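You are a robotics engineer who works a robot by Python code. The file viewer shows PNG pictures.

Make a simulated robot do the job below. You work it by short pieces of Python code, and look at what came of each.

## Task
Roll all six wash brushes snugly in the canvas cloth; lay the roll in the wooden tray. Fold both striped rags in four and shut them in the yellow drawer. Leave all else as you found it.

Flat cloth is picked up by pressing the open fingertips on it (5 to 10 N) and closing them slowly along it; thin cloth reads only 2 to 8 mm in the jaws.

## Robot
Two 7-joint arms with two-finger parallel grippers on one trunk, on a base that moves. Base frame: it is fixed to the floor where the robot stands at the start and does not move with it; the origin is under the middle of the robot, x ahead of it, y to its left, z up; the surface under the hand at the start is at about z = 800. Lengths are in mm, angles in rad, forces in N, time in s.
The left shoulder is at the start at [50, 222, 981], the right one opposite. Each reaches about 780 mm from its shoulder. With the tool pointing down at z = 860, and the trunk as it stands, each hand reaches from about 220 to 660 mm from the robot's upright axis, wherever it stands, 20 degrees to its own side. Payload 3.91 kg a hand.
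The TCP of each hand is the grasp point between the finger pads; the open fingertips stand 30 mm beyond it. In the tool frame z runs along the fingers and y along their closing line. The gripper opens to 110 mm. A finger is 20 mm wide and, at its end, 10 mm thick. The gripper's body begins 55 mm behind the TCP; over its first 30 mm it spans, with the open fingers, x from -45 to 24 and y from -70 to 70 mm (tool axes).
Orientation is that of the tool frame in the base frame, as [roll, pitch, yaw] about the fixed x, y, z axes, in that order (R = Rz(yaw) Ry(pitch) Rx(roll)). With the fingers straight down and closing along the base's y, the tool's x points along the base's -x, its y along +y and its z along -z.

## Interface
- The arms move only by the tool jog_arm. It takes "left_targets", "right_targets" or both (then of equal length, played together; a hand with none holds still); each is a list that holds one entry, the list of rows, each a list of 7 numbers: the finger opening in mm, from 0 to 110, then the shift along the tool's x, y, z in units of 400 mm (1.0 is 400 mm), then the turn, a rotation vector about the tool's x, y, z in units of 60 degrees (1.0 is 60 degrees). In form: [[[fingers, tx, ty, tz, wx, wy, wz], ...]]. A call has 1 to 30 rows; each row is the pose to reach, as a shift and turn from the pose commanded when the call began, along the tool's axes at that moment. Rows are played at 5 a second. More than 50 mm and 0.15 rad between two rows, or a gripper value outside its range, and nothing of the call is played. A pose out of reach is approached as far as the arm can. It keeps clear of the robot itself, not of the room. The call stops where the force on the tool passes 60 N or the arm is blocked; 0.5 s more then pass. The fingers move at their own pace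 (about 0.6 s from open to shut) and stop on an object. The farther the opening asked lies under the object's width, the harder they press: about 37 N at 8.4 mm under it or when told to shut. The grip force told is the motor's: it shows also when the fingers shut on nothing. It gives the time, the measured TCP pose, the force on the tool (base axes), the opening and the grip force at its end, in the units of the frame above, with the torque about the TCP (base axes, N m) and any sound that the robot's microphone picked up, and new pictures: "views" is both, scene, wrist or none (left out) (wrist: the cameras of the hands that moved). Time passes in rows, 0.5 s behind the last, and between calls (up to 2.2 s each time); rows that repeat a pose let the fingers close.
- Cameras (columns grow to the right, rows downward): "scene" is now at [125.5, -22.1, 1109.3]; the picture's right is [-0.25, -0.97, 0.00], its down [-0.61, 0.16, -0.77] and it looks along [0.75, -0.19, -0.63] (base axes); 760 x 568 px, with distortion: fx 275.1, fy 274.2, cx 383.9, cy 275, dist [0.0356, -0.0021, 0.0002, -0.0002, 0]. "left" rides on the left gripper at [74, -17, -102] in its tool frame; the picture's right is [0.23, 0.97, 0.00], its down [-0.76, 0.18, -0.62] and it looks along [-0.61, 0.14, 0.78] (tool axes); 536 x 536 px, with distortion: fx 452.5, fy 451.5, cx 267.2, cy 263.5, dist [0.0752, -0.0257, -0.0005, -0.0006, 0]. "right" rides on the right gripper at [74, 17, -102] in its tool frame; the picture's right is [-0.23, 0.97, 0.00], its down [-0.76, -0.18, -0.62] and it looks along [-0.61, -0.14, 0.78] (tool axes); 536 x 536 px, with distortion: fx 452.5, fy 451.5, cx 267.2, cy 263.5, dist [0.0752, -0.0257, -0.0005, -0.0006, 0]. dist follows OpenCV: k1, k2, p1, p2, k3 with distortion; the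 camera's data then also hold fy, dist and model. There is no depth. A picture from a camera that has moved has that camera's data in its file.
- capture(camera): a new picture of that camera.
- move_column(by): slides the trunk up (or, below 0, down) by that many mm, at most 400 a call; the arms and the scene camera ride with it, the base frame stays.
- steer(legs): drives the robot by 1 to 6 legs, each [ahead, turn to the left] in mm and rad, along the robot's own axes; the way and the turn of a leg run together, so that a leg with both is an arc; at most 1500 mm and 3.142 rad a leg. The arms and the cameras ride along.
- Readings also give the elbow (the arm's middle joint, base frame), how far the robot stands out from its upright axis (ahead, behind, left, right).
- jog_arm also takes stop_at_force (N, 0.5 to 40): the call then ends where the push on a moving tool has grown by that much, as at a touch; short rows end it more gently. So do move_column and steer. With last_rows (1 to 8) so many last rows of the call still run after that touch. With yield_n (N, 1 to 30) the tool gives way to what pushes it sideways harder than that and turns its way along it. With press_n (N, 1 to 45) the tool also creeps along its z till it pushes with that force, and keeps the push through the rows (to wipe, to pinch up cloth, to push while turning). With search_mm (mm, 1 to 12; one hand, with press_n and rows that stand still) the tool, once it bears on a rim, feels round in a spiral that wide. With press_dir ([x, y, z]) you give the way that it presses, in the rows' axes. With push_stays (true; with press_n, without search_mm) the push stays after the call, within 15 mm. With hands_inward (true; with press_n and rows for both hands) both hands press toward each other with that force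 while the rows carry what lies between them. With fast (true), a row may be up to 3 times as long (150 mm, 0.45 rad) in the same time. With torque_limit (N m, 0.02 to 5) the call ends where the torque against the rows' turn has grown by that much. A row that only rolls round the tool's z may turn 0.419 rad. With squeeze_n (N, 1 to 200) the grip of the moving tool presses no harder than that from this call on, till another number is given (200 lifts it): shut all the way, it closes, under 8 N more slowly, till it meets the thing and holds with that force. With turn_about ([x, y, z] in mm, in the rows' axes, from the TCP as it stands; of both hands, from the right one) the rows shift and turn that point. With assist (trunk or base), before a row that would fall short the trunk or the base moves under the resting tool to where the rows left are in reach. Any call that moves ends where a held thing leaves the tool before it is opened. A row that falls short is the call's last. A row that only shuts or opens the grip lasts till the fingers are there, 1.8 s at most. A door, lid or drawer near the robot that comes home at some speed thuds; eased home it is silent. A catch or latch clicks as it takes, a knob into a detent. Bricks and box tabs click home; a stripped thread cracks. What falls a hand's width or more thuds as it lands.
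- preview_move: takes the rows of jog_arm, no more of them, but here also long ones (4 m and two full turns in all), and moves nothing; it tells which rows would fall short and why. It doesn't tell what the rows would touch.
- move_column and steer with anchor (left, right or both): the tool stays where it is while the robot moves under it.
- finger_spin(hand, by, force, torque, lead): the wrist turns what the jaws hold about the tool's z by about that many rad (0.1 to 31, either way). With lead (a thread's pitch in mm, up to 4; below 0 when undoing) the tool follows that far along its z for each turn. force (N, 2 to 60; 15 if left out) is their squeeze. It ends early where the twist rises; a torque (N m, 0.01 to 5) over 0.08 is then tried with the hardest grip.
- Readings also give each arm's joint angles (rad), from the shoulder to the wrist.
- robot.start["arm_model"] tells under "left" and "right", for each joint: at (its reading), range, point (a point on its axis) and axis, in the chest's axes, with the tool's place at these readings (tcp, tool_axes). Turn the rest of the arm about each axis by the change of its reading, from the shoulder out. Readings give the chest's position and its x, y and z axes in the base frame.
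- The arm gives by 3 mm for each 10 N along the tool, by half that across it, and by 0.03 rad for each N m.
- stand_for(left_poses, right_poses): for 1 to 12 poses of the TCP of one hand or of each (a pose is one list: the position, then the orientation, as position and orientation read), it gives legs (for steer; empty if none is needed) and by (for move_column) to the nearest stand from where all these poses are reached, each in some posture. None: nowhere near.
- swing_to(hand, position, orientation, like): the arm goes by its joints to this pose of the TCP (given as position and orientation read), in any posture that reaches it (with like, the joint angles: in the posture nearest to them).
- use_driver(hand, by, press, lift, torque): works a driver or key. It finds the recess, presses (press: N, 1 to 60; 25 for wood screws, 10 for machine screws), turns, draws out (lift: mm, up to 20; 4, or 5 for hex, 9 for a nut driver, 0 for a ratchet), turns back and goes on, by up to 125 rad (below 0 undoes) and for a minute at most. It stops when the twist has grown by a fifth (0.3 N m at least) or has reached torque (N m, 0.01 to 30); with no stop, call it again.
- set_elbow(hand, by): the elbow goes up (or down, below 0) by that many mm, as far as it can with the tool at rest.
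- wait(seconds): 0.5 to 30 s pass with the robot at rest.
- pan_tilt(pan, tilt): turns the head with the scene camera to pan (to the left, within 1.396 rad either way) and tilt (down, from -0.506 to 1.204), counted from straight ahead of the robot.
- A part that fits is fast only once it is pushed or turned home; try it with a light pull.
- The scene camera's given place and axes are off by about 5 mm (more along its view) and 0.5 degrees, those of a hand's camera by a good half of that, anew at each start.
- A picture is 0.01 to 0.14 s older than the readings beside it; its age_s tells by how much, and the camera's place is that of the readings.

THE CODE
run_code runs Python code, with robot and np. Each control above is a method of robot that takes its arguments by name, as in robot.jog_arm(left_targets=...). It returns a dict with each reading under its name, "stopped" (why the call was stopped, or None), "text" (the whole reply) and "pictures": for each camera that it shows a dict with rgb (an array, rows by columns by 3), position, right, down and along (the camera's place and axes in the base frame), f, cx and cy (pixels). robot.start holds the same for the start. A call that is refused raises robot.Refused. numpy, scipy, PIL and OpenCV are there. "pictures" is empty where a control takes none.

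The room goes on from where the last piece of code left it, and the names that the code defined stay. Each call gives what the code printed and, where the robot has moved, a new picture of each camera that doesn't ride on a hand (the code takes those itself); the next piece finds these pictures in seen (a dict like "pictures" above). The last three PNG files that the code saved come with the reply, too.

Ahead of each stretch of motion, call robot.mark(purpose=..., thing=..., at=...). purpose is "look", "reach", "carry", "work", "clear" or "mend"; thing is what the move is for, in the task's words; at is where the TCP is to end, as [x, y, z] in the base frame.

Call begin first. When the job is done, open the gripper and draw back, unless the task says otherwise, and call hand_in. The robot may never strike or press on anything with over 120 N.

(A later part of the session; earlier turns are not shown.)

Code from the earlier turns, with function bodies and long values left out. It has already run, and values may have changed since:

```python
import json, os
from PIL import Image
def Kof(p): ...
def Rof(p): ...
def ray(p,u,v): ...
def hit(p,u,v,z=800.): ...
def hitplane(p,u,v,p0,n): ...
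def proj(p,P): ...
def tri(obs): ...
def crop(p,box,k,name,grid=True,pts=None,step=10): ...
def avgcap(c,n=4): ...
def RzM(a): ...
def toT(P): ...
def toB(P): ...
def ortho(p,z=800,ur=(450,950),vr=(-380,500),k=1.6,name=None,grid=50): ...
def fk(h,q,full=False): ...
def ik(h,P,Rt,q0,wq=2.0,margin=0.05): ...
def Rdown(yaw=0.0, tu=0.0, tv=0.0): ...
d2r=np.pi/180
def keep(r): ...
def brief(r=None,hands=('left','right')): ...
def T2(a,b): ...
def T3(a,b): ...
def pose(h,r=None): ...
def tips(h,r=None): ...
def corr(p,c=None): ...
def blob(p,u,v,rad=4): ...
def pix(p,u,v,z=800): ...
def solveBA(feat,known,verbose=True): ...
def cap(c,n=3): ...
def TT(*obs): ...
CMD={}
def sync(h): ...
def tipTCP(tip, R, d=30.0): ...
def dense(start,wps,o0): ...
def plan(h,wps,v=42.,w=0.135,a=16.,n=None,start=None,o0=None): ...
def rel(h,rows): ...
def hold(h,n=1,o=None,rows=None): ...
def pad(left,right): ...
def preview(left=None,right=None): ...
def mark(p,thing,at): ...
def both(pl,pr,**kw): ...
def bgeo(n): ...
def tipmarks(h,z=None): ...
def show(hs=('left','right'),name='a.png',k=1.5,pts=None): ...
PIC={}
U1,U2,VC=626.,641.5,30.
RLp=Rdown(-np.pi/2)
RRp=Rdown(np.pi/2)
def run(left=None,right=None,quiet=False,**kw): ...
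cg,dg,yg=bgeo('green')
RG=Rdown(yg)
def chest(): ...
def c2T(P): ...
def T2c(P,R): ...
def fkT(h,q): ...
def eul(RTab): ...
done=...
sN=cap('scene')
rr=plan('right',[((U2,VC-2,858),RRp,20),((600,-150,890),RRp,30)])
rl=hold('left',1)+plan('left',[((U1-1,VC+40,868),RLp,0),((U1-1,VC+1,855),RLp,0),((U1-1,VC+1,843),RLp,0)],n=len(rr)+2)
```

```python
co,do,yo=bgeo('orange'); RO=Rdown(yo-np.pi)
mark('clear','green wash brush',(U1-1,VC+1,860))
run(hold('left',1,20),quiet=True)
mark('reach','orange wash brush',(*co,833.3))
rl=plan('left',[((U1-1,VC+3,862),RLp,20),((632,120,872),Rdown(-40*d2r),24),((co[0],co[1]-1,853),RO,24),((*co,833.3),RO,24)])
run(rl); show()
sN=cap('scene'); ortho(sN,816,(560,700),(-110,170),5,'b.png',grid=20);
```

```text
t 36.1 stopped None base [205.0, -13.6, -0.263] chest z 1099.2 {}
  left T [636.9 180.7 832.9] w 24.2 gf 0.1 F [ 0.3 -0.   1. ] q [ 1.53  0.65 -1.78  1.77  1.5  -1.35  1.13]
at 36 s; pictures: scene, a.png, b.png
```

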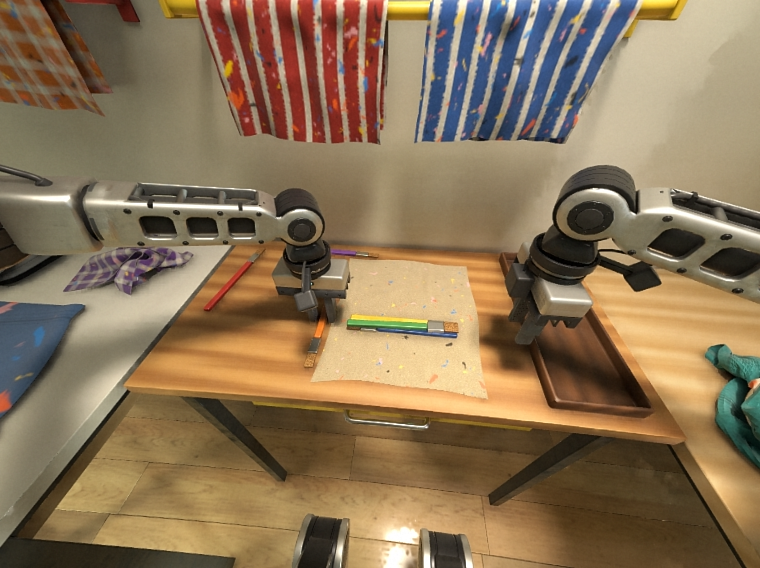

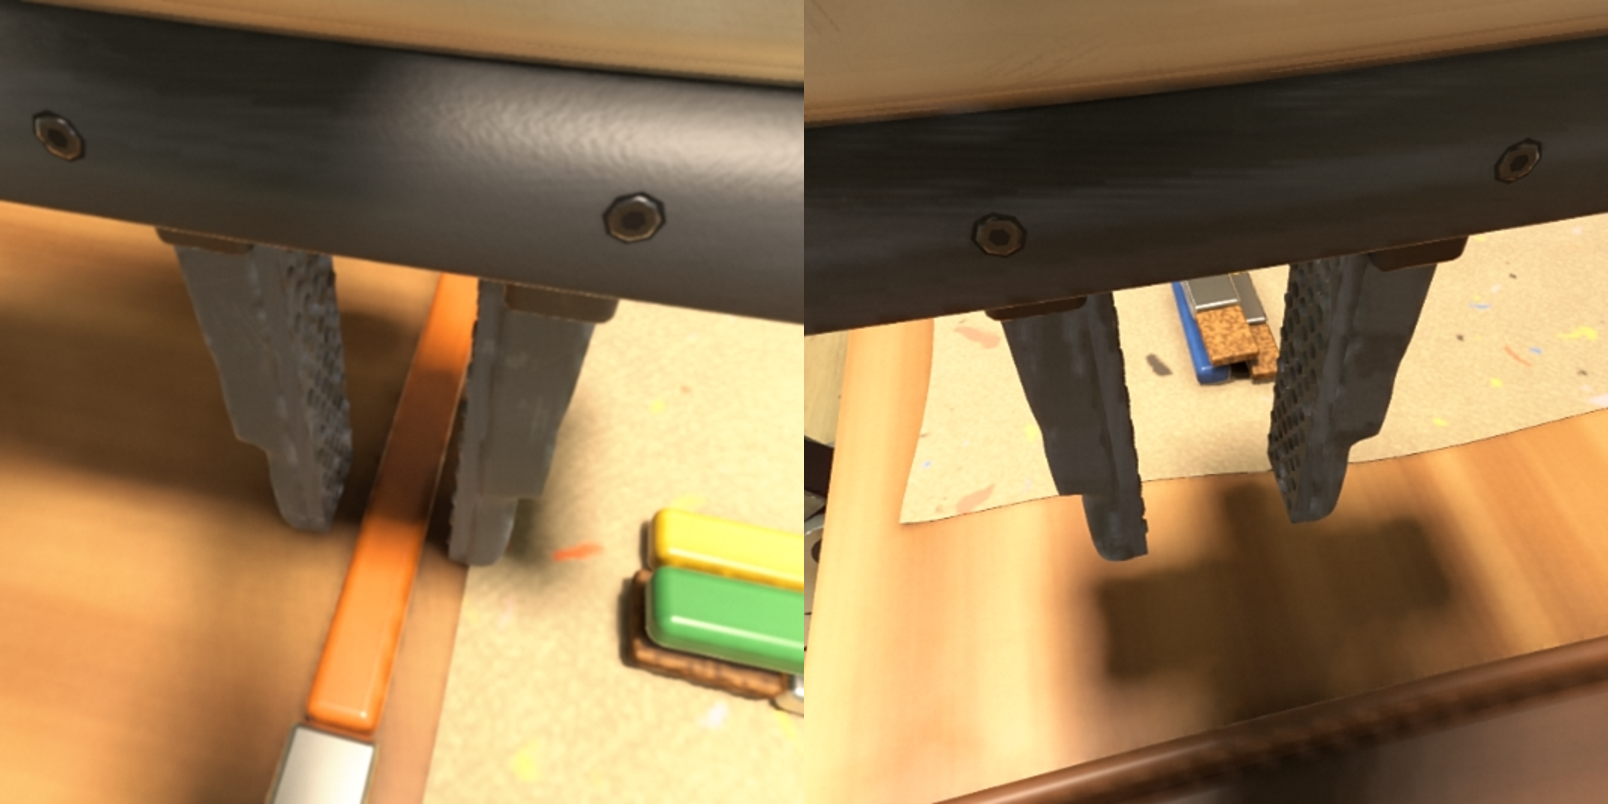

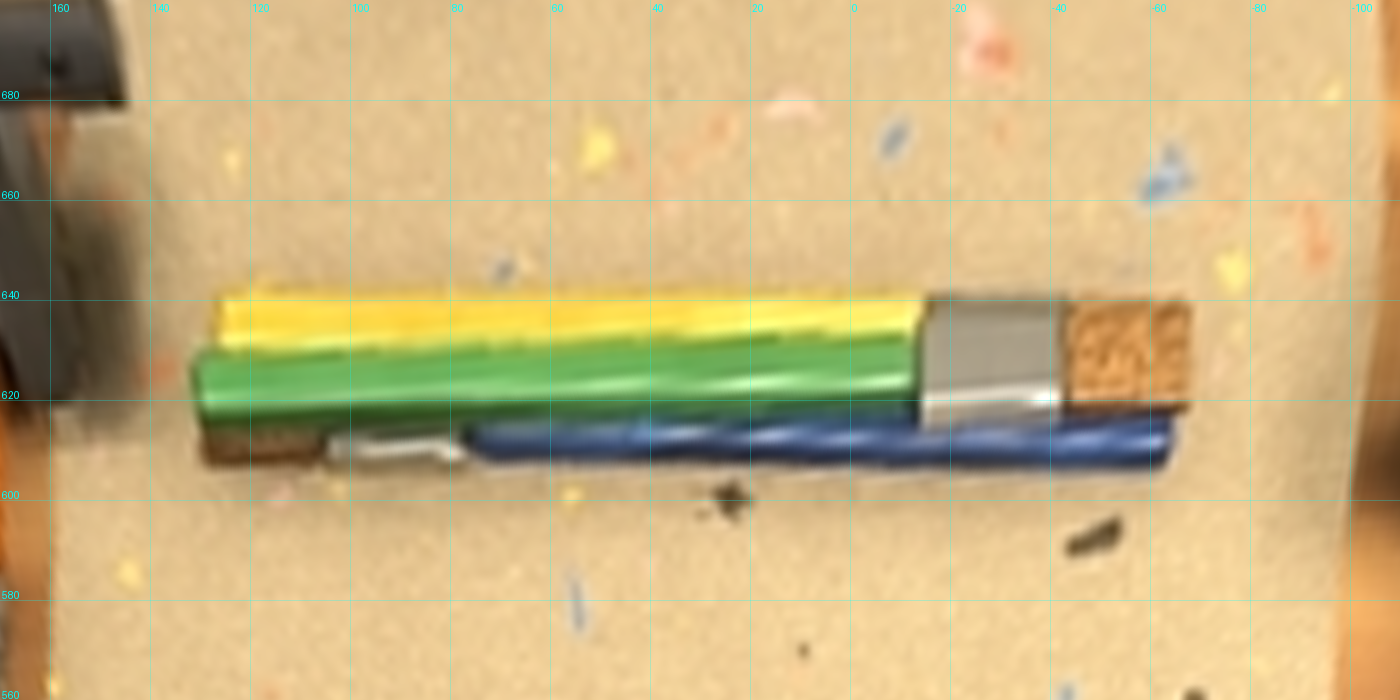

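```python
ims=[]
for z in(814,818):
    a=ortho(PIC['left'],z,(600,670),(90,150),8,'t.png',grid=10); ims.append(np.array(Image.open('t.png')))
    a=ortho(sN,z,(600,670),(90,150),8,'t.png',grid=10); ims.append(np.array(Image.open('t.png')))
row1=np.hstack(ims); ims=[]
for z in(814,818):
    a=ortho(PIC['right'],z,(600,670),(-85,-25),8,'t.png',grid=10); ims.append(np.array(Image.open('t.png')))
    a=ortho(sN,z,(600,670),(-85,-25),8,'t.png',grid=10); ims.append(np.array(Image.open('t.png')))
Image.fromarray(np.vstack([row1,np.hstack(ims)])).save('a.png'); os.remove('t.png')
```

```text
at 36 s; pictures: a.png
```

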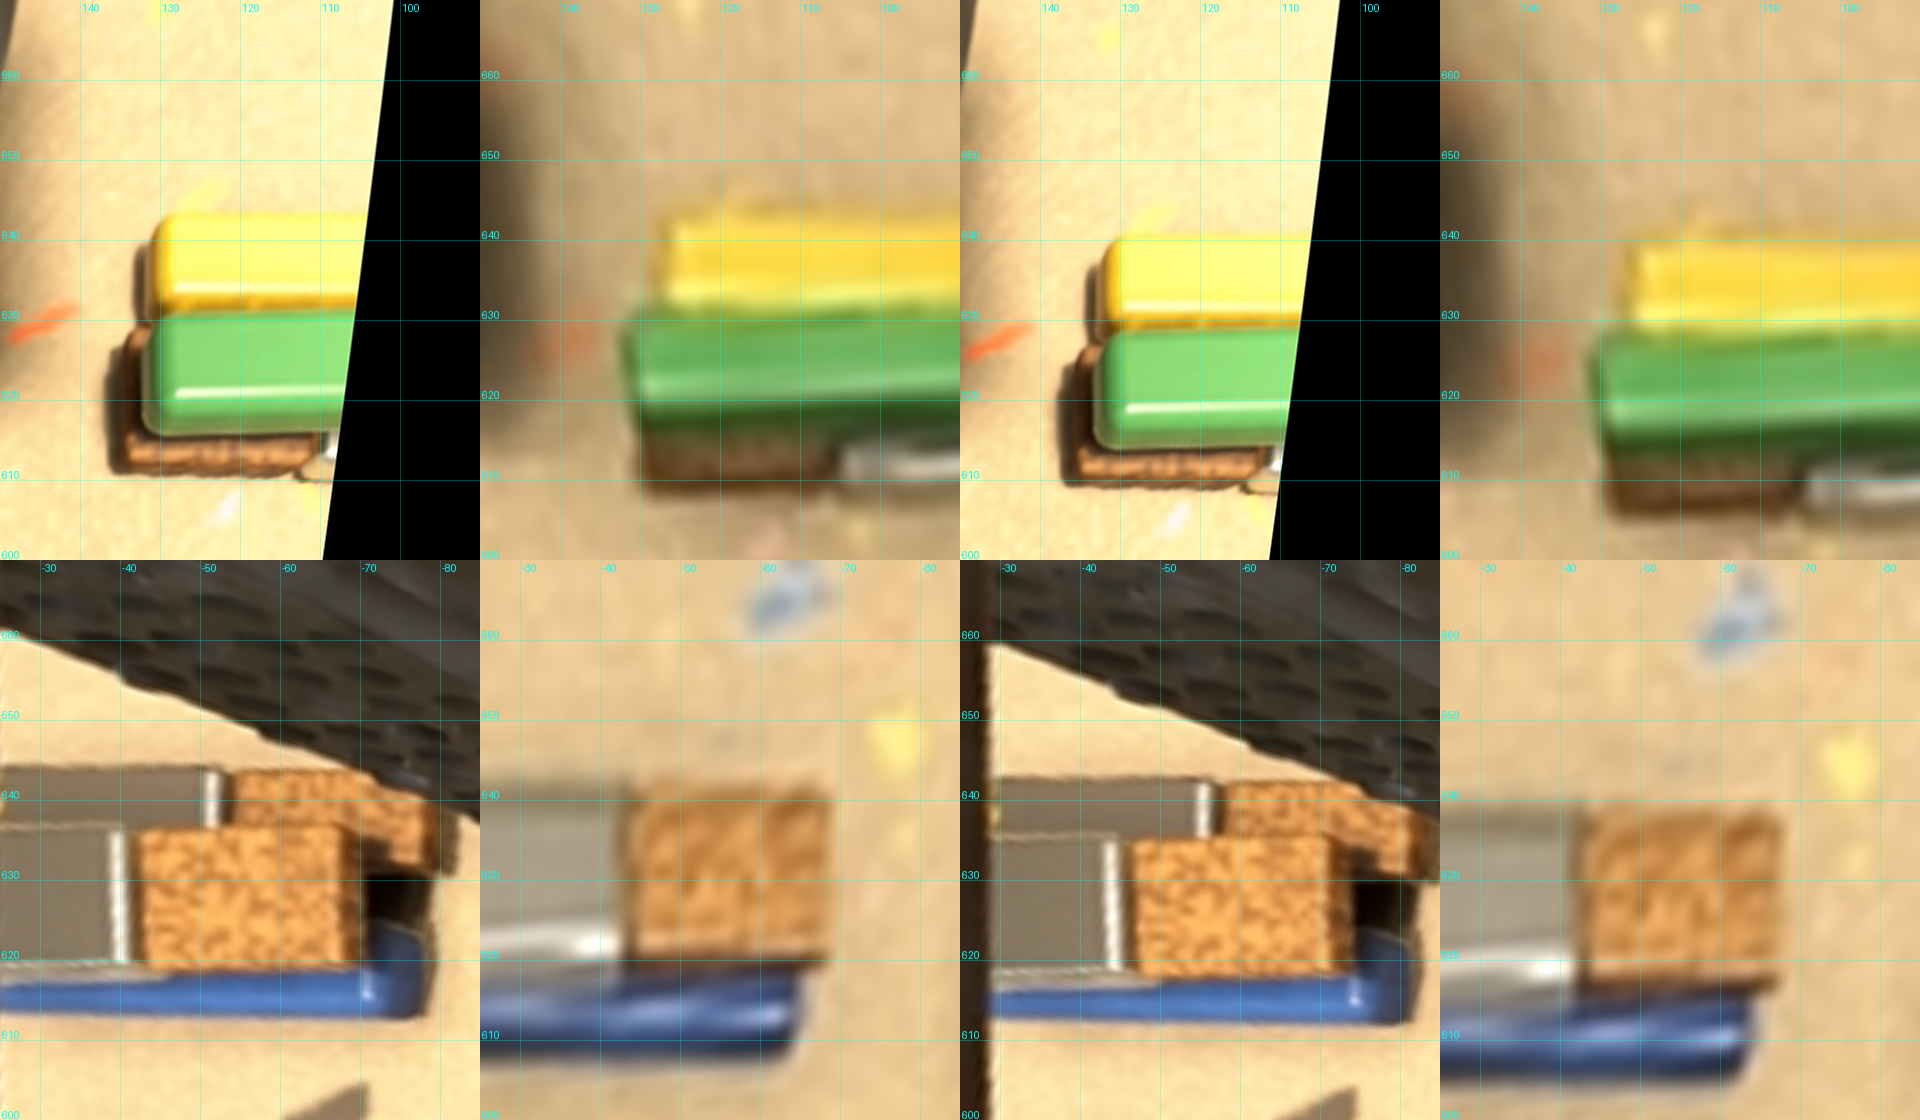

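```python
run(hold('left',2,0),squeeze_n=15)
Rp=Rdown(-88.9*d2r)
mark('carry','orange wash brush',(643,VC,848))
rl=plan('left',[((co[0],co[1]-2,860),Rdown(-3*d2r),0),((641,VC+55,874),Rdown(-66*d2r),0),((643,VC+1,862),Rp,0),((643,VC,848),Rp,0)])
run(rl); show()
```

```text
t 37.6 stopped None base [205.0, -13.5, -0.263] chest z 1099.2 {}
  left T [636.8 180.5 833.2] w 12.1 gf 13.5 F [ 0.2 -0.3  1. ] q [ 1.53  0.65 -1.77  1.77  1.5  -1.36  1.13]
t 41.1 stopped None base [205.0, -13.5, -0.263] chest z 1100.9 {}
  left T [643.1  30.1 848.7] w 12.1 gf 12.8 F [0.5 0.6 2.7] q [ 1.53  0.19 -1.72  1.47  1.55 -1.41 -0.26]
at 41 s; pictures: scene, a.png
```

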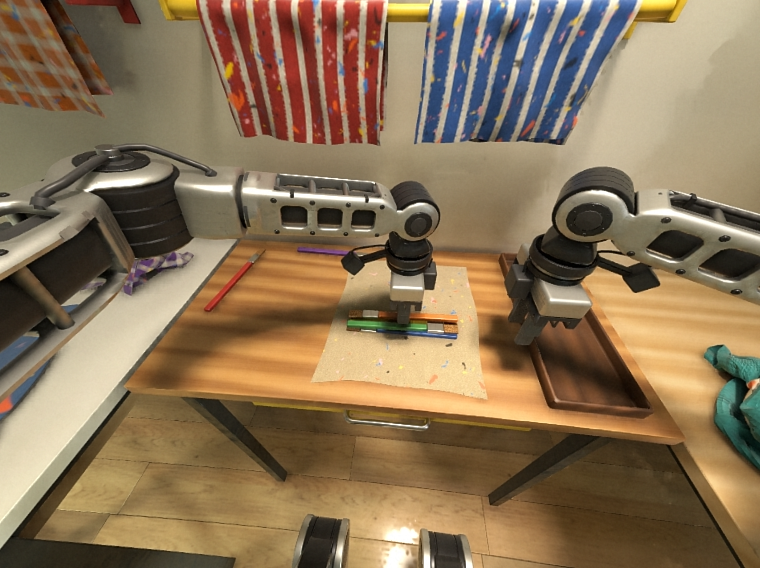

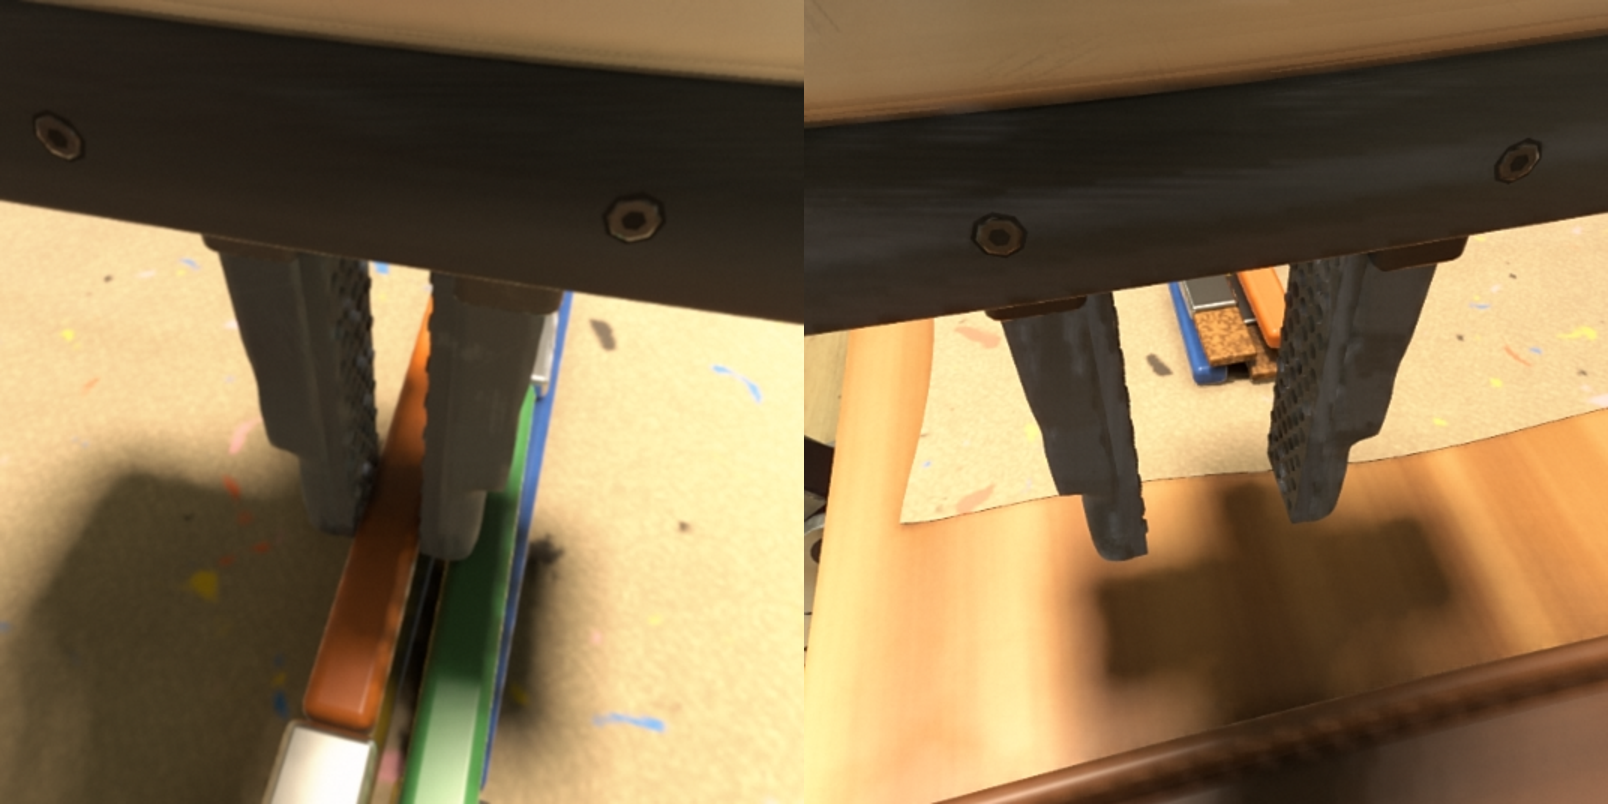

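```python
cr,dr,yr=bgeo('red'); RRd=Rdown(yr)
mark('clear','orange wash brush',(643,VC,868))
P0,R0=CMD['left']
run([(P0+[0,0,2],R0,0),(P0+[0,0,2],R0,20)],quiet=True)
mark('reach','red wash brush',(*cr,832.5))
rl=plan('left',[((643,VC+3,868),Rp,20),((675,240,874),Rdown(-45*d2r),30),((cr[0]-2,cr[1]-3,853),RRd,30),((*cr,832.5),RRd,30)])
preview(rl); run(rl); show()
sN=cap('scene'); ortho(sN,818,(560,700),(-110,170),5,'b.png',grid=20);
```

```text
15 rows: every row is in reach
t 45.4 stopped None base [205.0, -13.5, -0.263] chest z 1101.0 {}
  left T [733.1 393.4 832.6] w 30.1 gf 0.1 F [ 1.  -0.8  0.9] q [ 1.5   0.85 -1.72  1.2   1.6  -1.36  0.22]
at 45 s; pictures: scene, a.png, b.png
```

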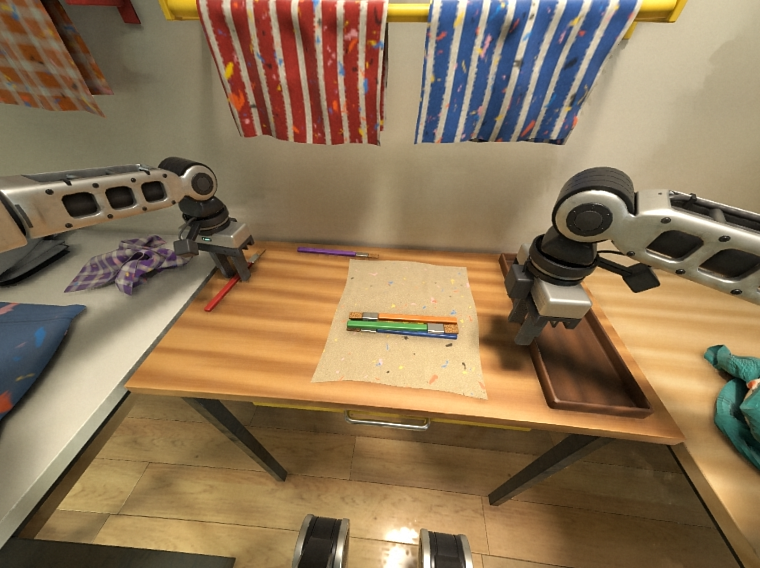

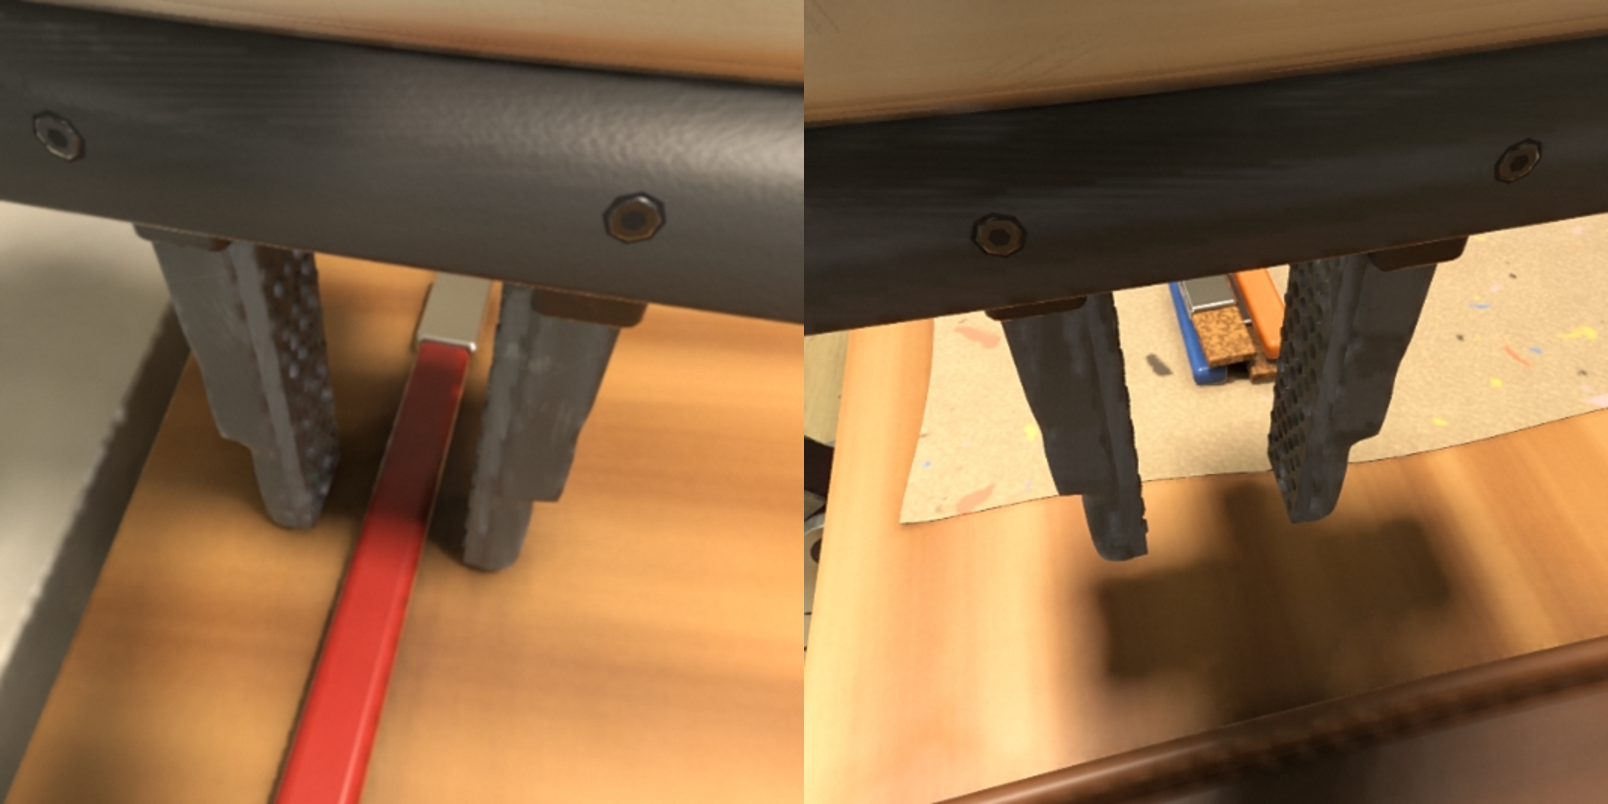

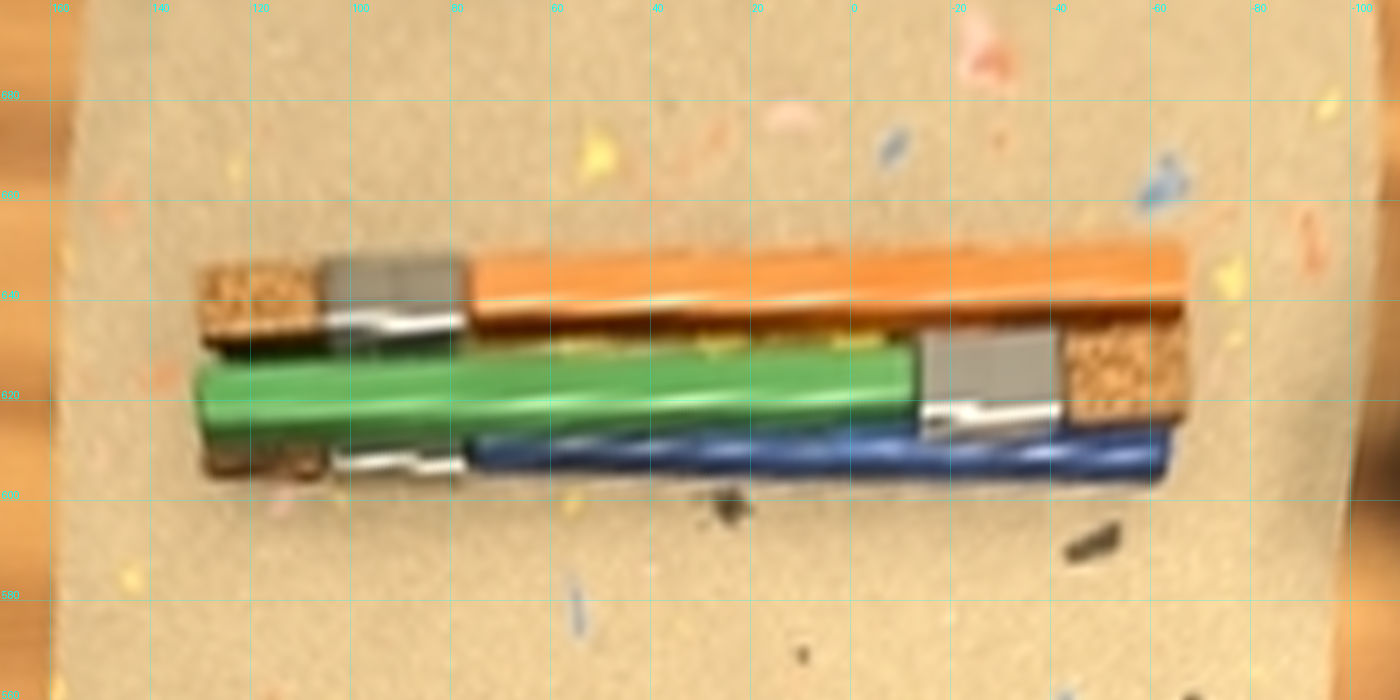

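```python
run(hold('left',2,0),squeeze_n=15)
Rp=Rdown(-89.3*d2r)
mark('carry','red wash brush',(626.5,VC,852))
rl=plan('left',[((cr[0]-4,cr[1]-2,853),Rdown(yr-0.02),0),((665,230,878),Rdown(-55*d2r),0),((626.5,VC+3,868),Rp,0),((626.5,VC,852),Rp,0)])
run(rl); show()
```

```text
t 46.9 stopped None base [205.0, -13.5, -0.263] chest z 1101.0 {}
  left T [733.3 392.6 832.5] w 12.4 gf 13.0 F [ 0.6 -0.5  0.7] q [ 1.5   0.85 -1.72  1.2   1.6  -1.36  0.22]
t 50.3 stopped None base [205.0, -13.5, -0.263] chest z 1100.3 {}
  left T [627.4  29.8 852.3] w 12.1 gf 13.2 F [0.7 0.3 0.8] q [ 1.54  0.21 -1.72  1.55  1.54 -1.41 -0.2 ]
at 50 s; pictures: scene, a.png
```

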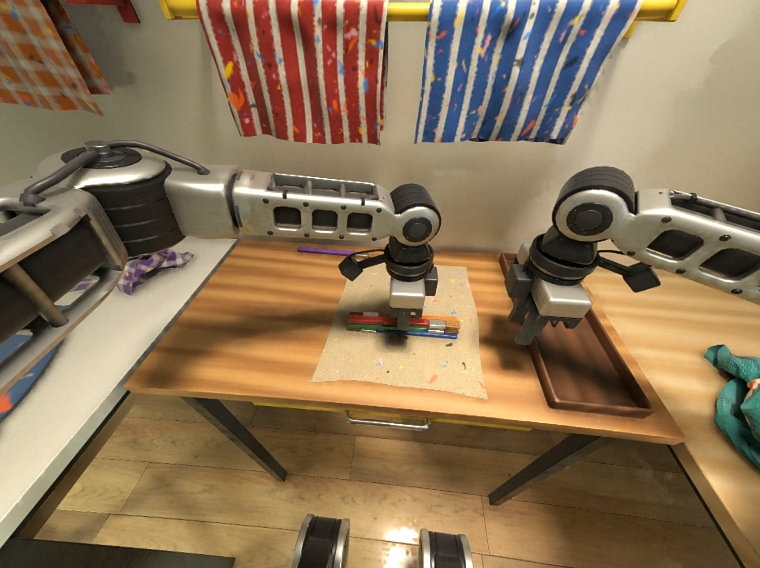

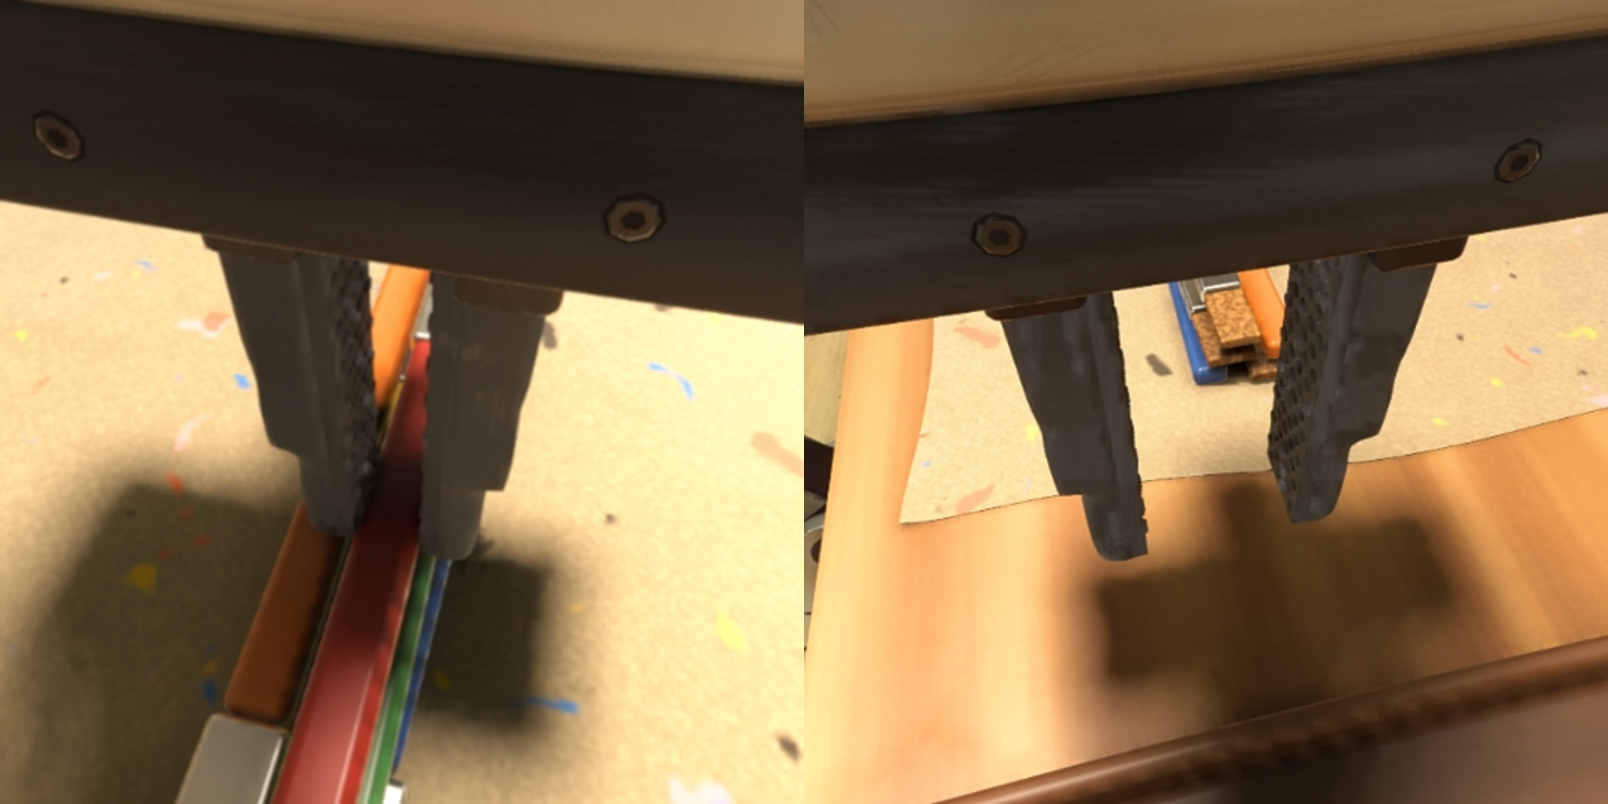

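```python
cp_,dp_,yp=bgeo('purple'); RP=Rdown(yp,12.5*d2r)
mark('clear','red wash brush',(626.5,VC,870))
run(hold('left',1,20),quiet=True)
gp=np.array([836.6,198,804.3])
mark('reach','purple wash brush',tipTCP(gp,RP))
rl=plan('left',[((627,VC+3,869),Rp,20),(tipTCP((740,140,835),Rdown(yp,12*d2r)),Rdown(yp,12*d2r),23),(tipTCP((815,196,817),RP),RP,23),(tipTCP(gp+[-3,0,10],RP),RP,23)])
preview(rl); run(rl); show(pts=[(*(cp_+dp_*t),808) for t in(-40,-20,0,20,40,60)])
```

```text
10 rows: every row is in reach
t 53.3 stopped None base [205.0, -13.5, -0.263] chest z 1100.1 {}
  left T [827.1 198.7 843.6] w 23.2 gf 0.2 F [-0.2  0.3  0.7] q [ 1.49  0.32 -1.69  0.9   1.48 -1.23 -1.  ]
at 53 s; pictures: scene, a.png
```

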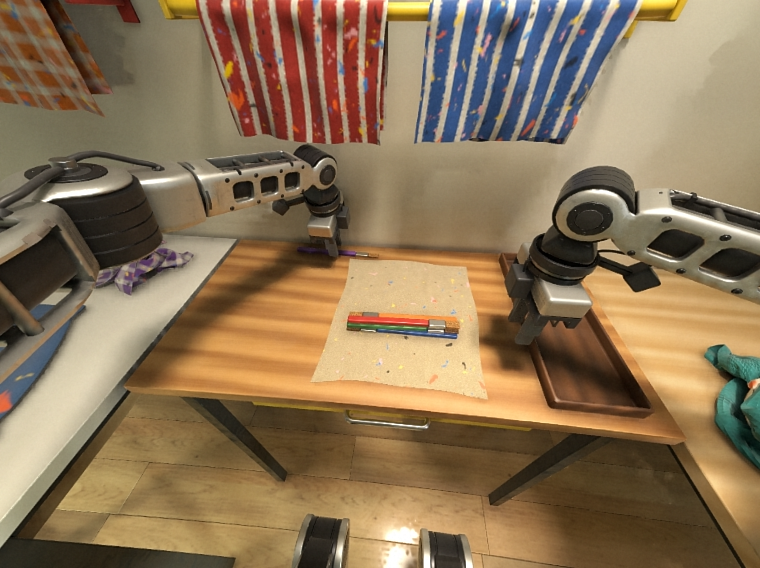

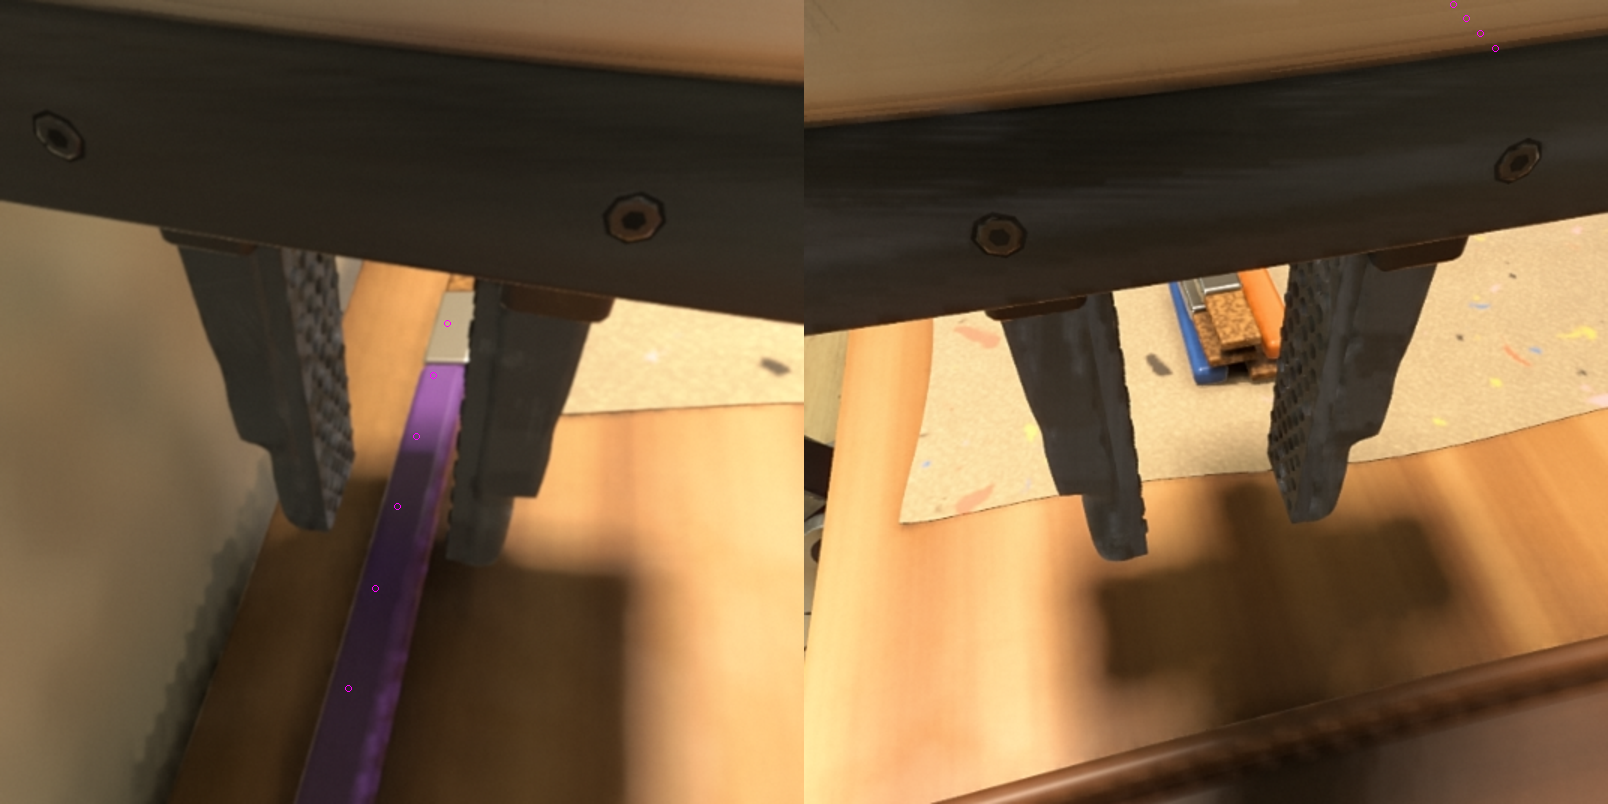

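```python
gp=np.array([835.3,198,803.6])
rl=plan('left',[(tipTCP(gp,RP),RP,23)],v=4)
run(rl,stop_at_force=6)
run(hold('left',2,0),squeeze_n=15); show(('left',))
```

```text
t 54.2 stopped None base [205.0, -13.5, -0.263] chest z 1100.1 {}
  left T [828.1 199.2 834.1] w 23.2 gf 0.1 F [ 0.3 -0.4  4.9] q [ 1.47  0.32 -1.69  0.87  1.47 -1.22 -1.01]
t 55.7 stopped None base [205.0, -13.5, -0.263] chest z 1100.1 {}
  left T [828.8 199.2 833.7] w 12.7 gf 12.3 F [0.7 0.3 3.6] q [ 1.47  0.32 -1.69  0.87  1.47 -1.22 -1.  ]
at 56 s; pictures: scene, a.png
```

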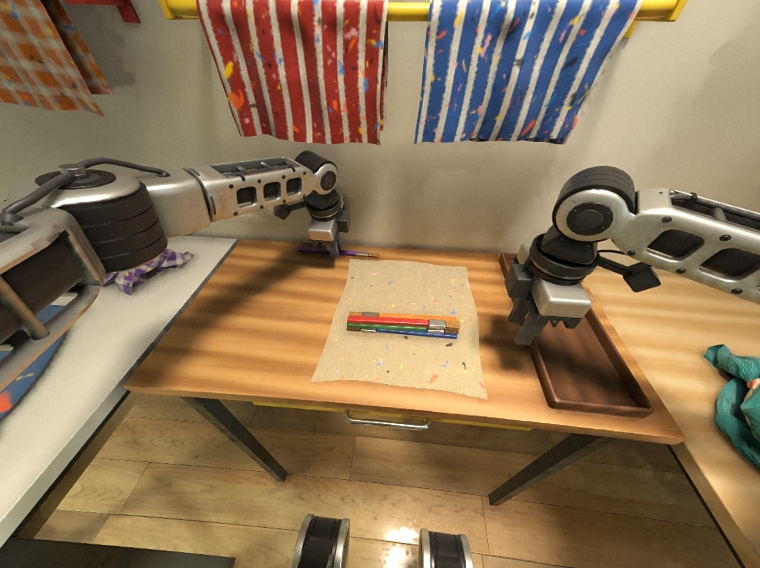

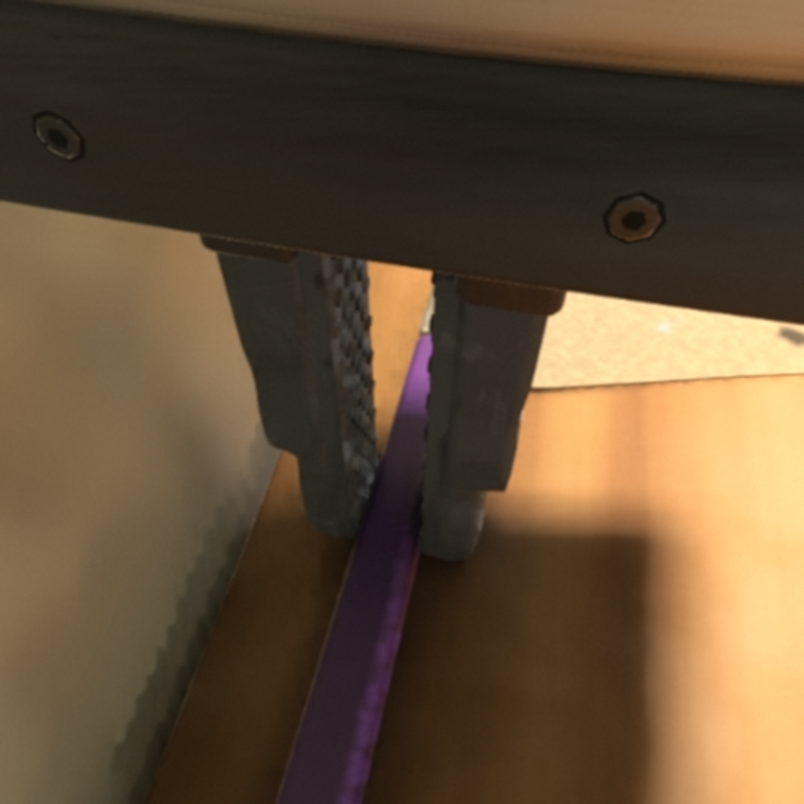

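```python
Rp=Rdown(-89.2*d2r)
mark('carry','purple wash brush',(644,VC+4,859))
rl=plan('left',[(tipTCP(gp+[-5,1,12],RP),RP,0),((735,130,868),Rdown(-91*d2r,7*d2r),0),((646,VC+7,878),Rp,0),((644,VC+4,864),Rp,0)])
run(rl); show()
sN=cap('scene'); ortho(sN,827,(560,700),(-110,170),5,'b.png',grid=20);
```

```text
t 58.2 stopped None base [205.0, -13.5, -0.263] chest z 1100.3 {}
  left T [644.   33.7 864. ] w 12.4 gf 12.8 F [ 0.6 -0.   1.3] q [ 1.56  0.2  -1.71  1.48  1.58 -1.43 -0.26]
at 58 s; pictures: scene, a.png, b.png
```

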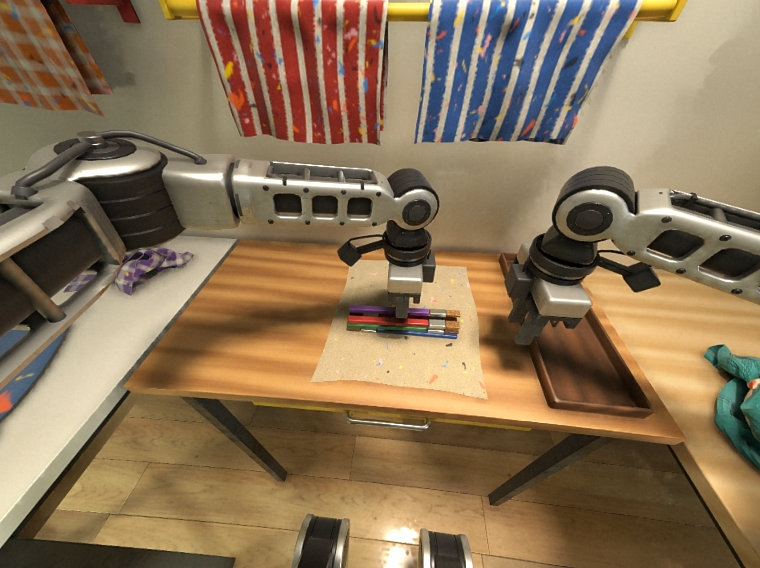

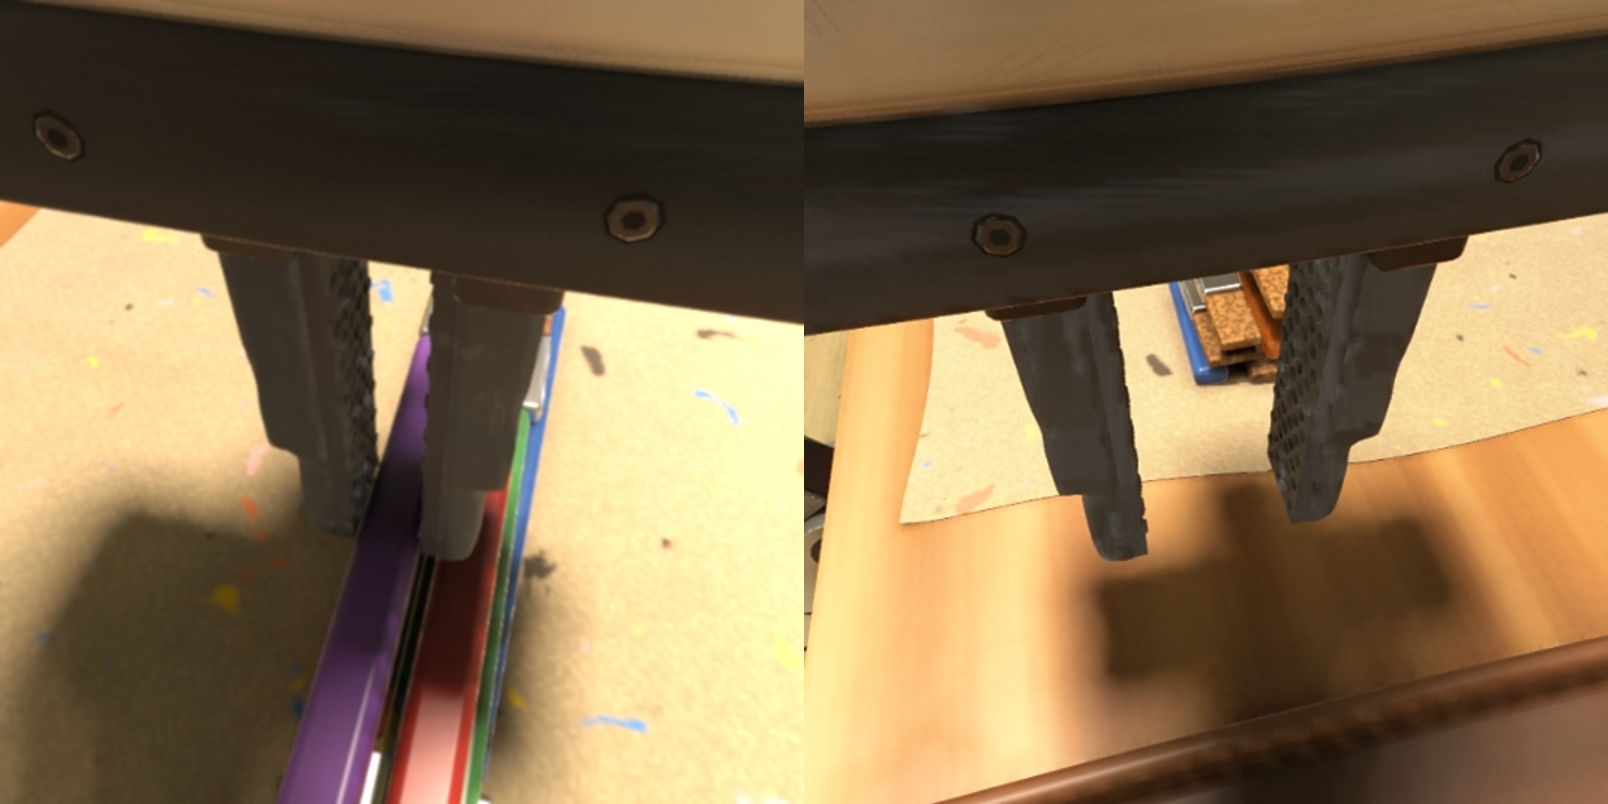

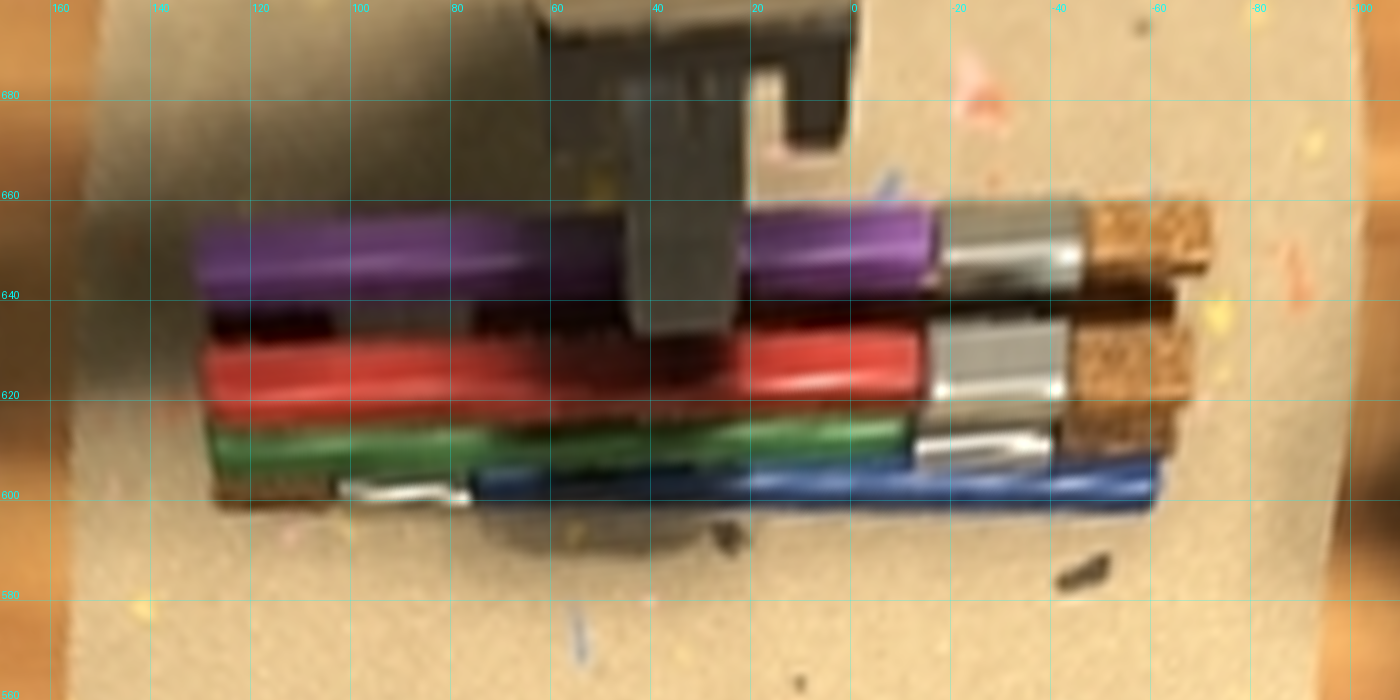

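```python
run(plan('left',[((643.5,VC+4,858.5),Rp,0)],v=4),quiet=True)
mark('clear','purple wash brush',(643.5,VC+4,876))
run(hold('left',1,20),quiet=True)
VL,VR=95.,-35.
HL,HR=547.,544.
mark('reach','canvas cloth',(HL,VL,833))
rl,rr=both([((642,VC+6,877),RLp,20),((575,VL-10,872),RLp,32),((HL,VL,848),RLp,32),((HL,VL,833.5),RLp,32)],[((HR+4,VR-20,862),RRp,32),((HR,VR,846),RRp,32),((HR,VR,833.5),RRp,32)])
print([round(a[0][1]-b[0][1]) for a,b in zip(rl,rr)])
rr=hold('right',3)+plan('right',[((HR+4,VR-20,862),RRp,32),((HR,VR,846),RRp,32),((HR,VR,833.5),RRp,32)],n=len(rl)-2)
print([round(a[0][1]-b[0][1]) for a,b in zip(rl,rr)])
r=preview(rl,rr)
if 'every row' in r['text']: run(rl,rr)
show()
```

```text
[175, 168, 160, 149, 134, 130, 130]
[185, 197, 220, 228, 215, 186, 156]
10 rows: every row is in reach
t 62.0 stopped None base [205.0, -13.5, -0.263] chest z 1100.0 {}
  left T [547.2  95.  833.6] w 32.5 gf 0.0 F [1.2 0.1 1.7] q [ 1.53  0.46 -1.79  2.    1.44 -1.37 -0.  ]
  right T [543.5 -35.2 831.9] w 30.1 gf 0.1 F [-2.  -0.9  0.9] q [ 1.21  0.54 -1.46  2.05  1.26 -1.64 -0.1 ]
at 62 s; pictures: scene, a.png
```

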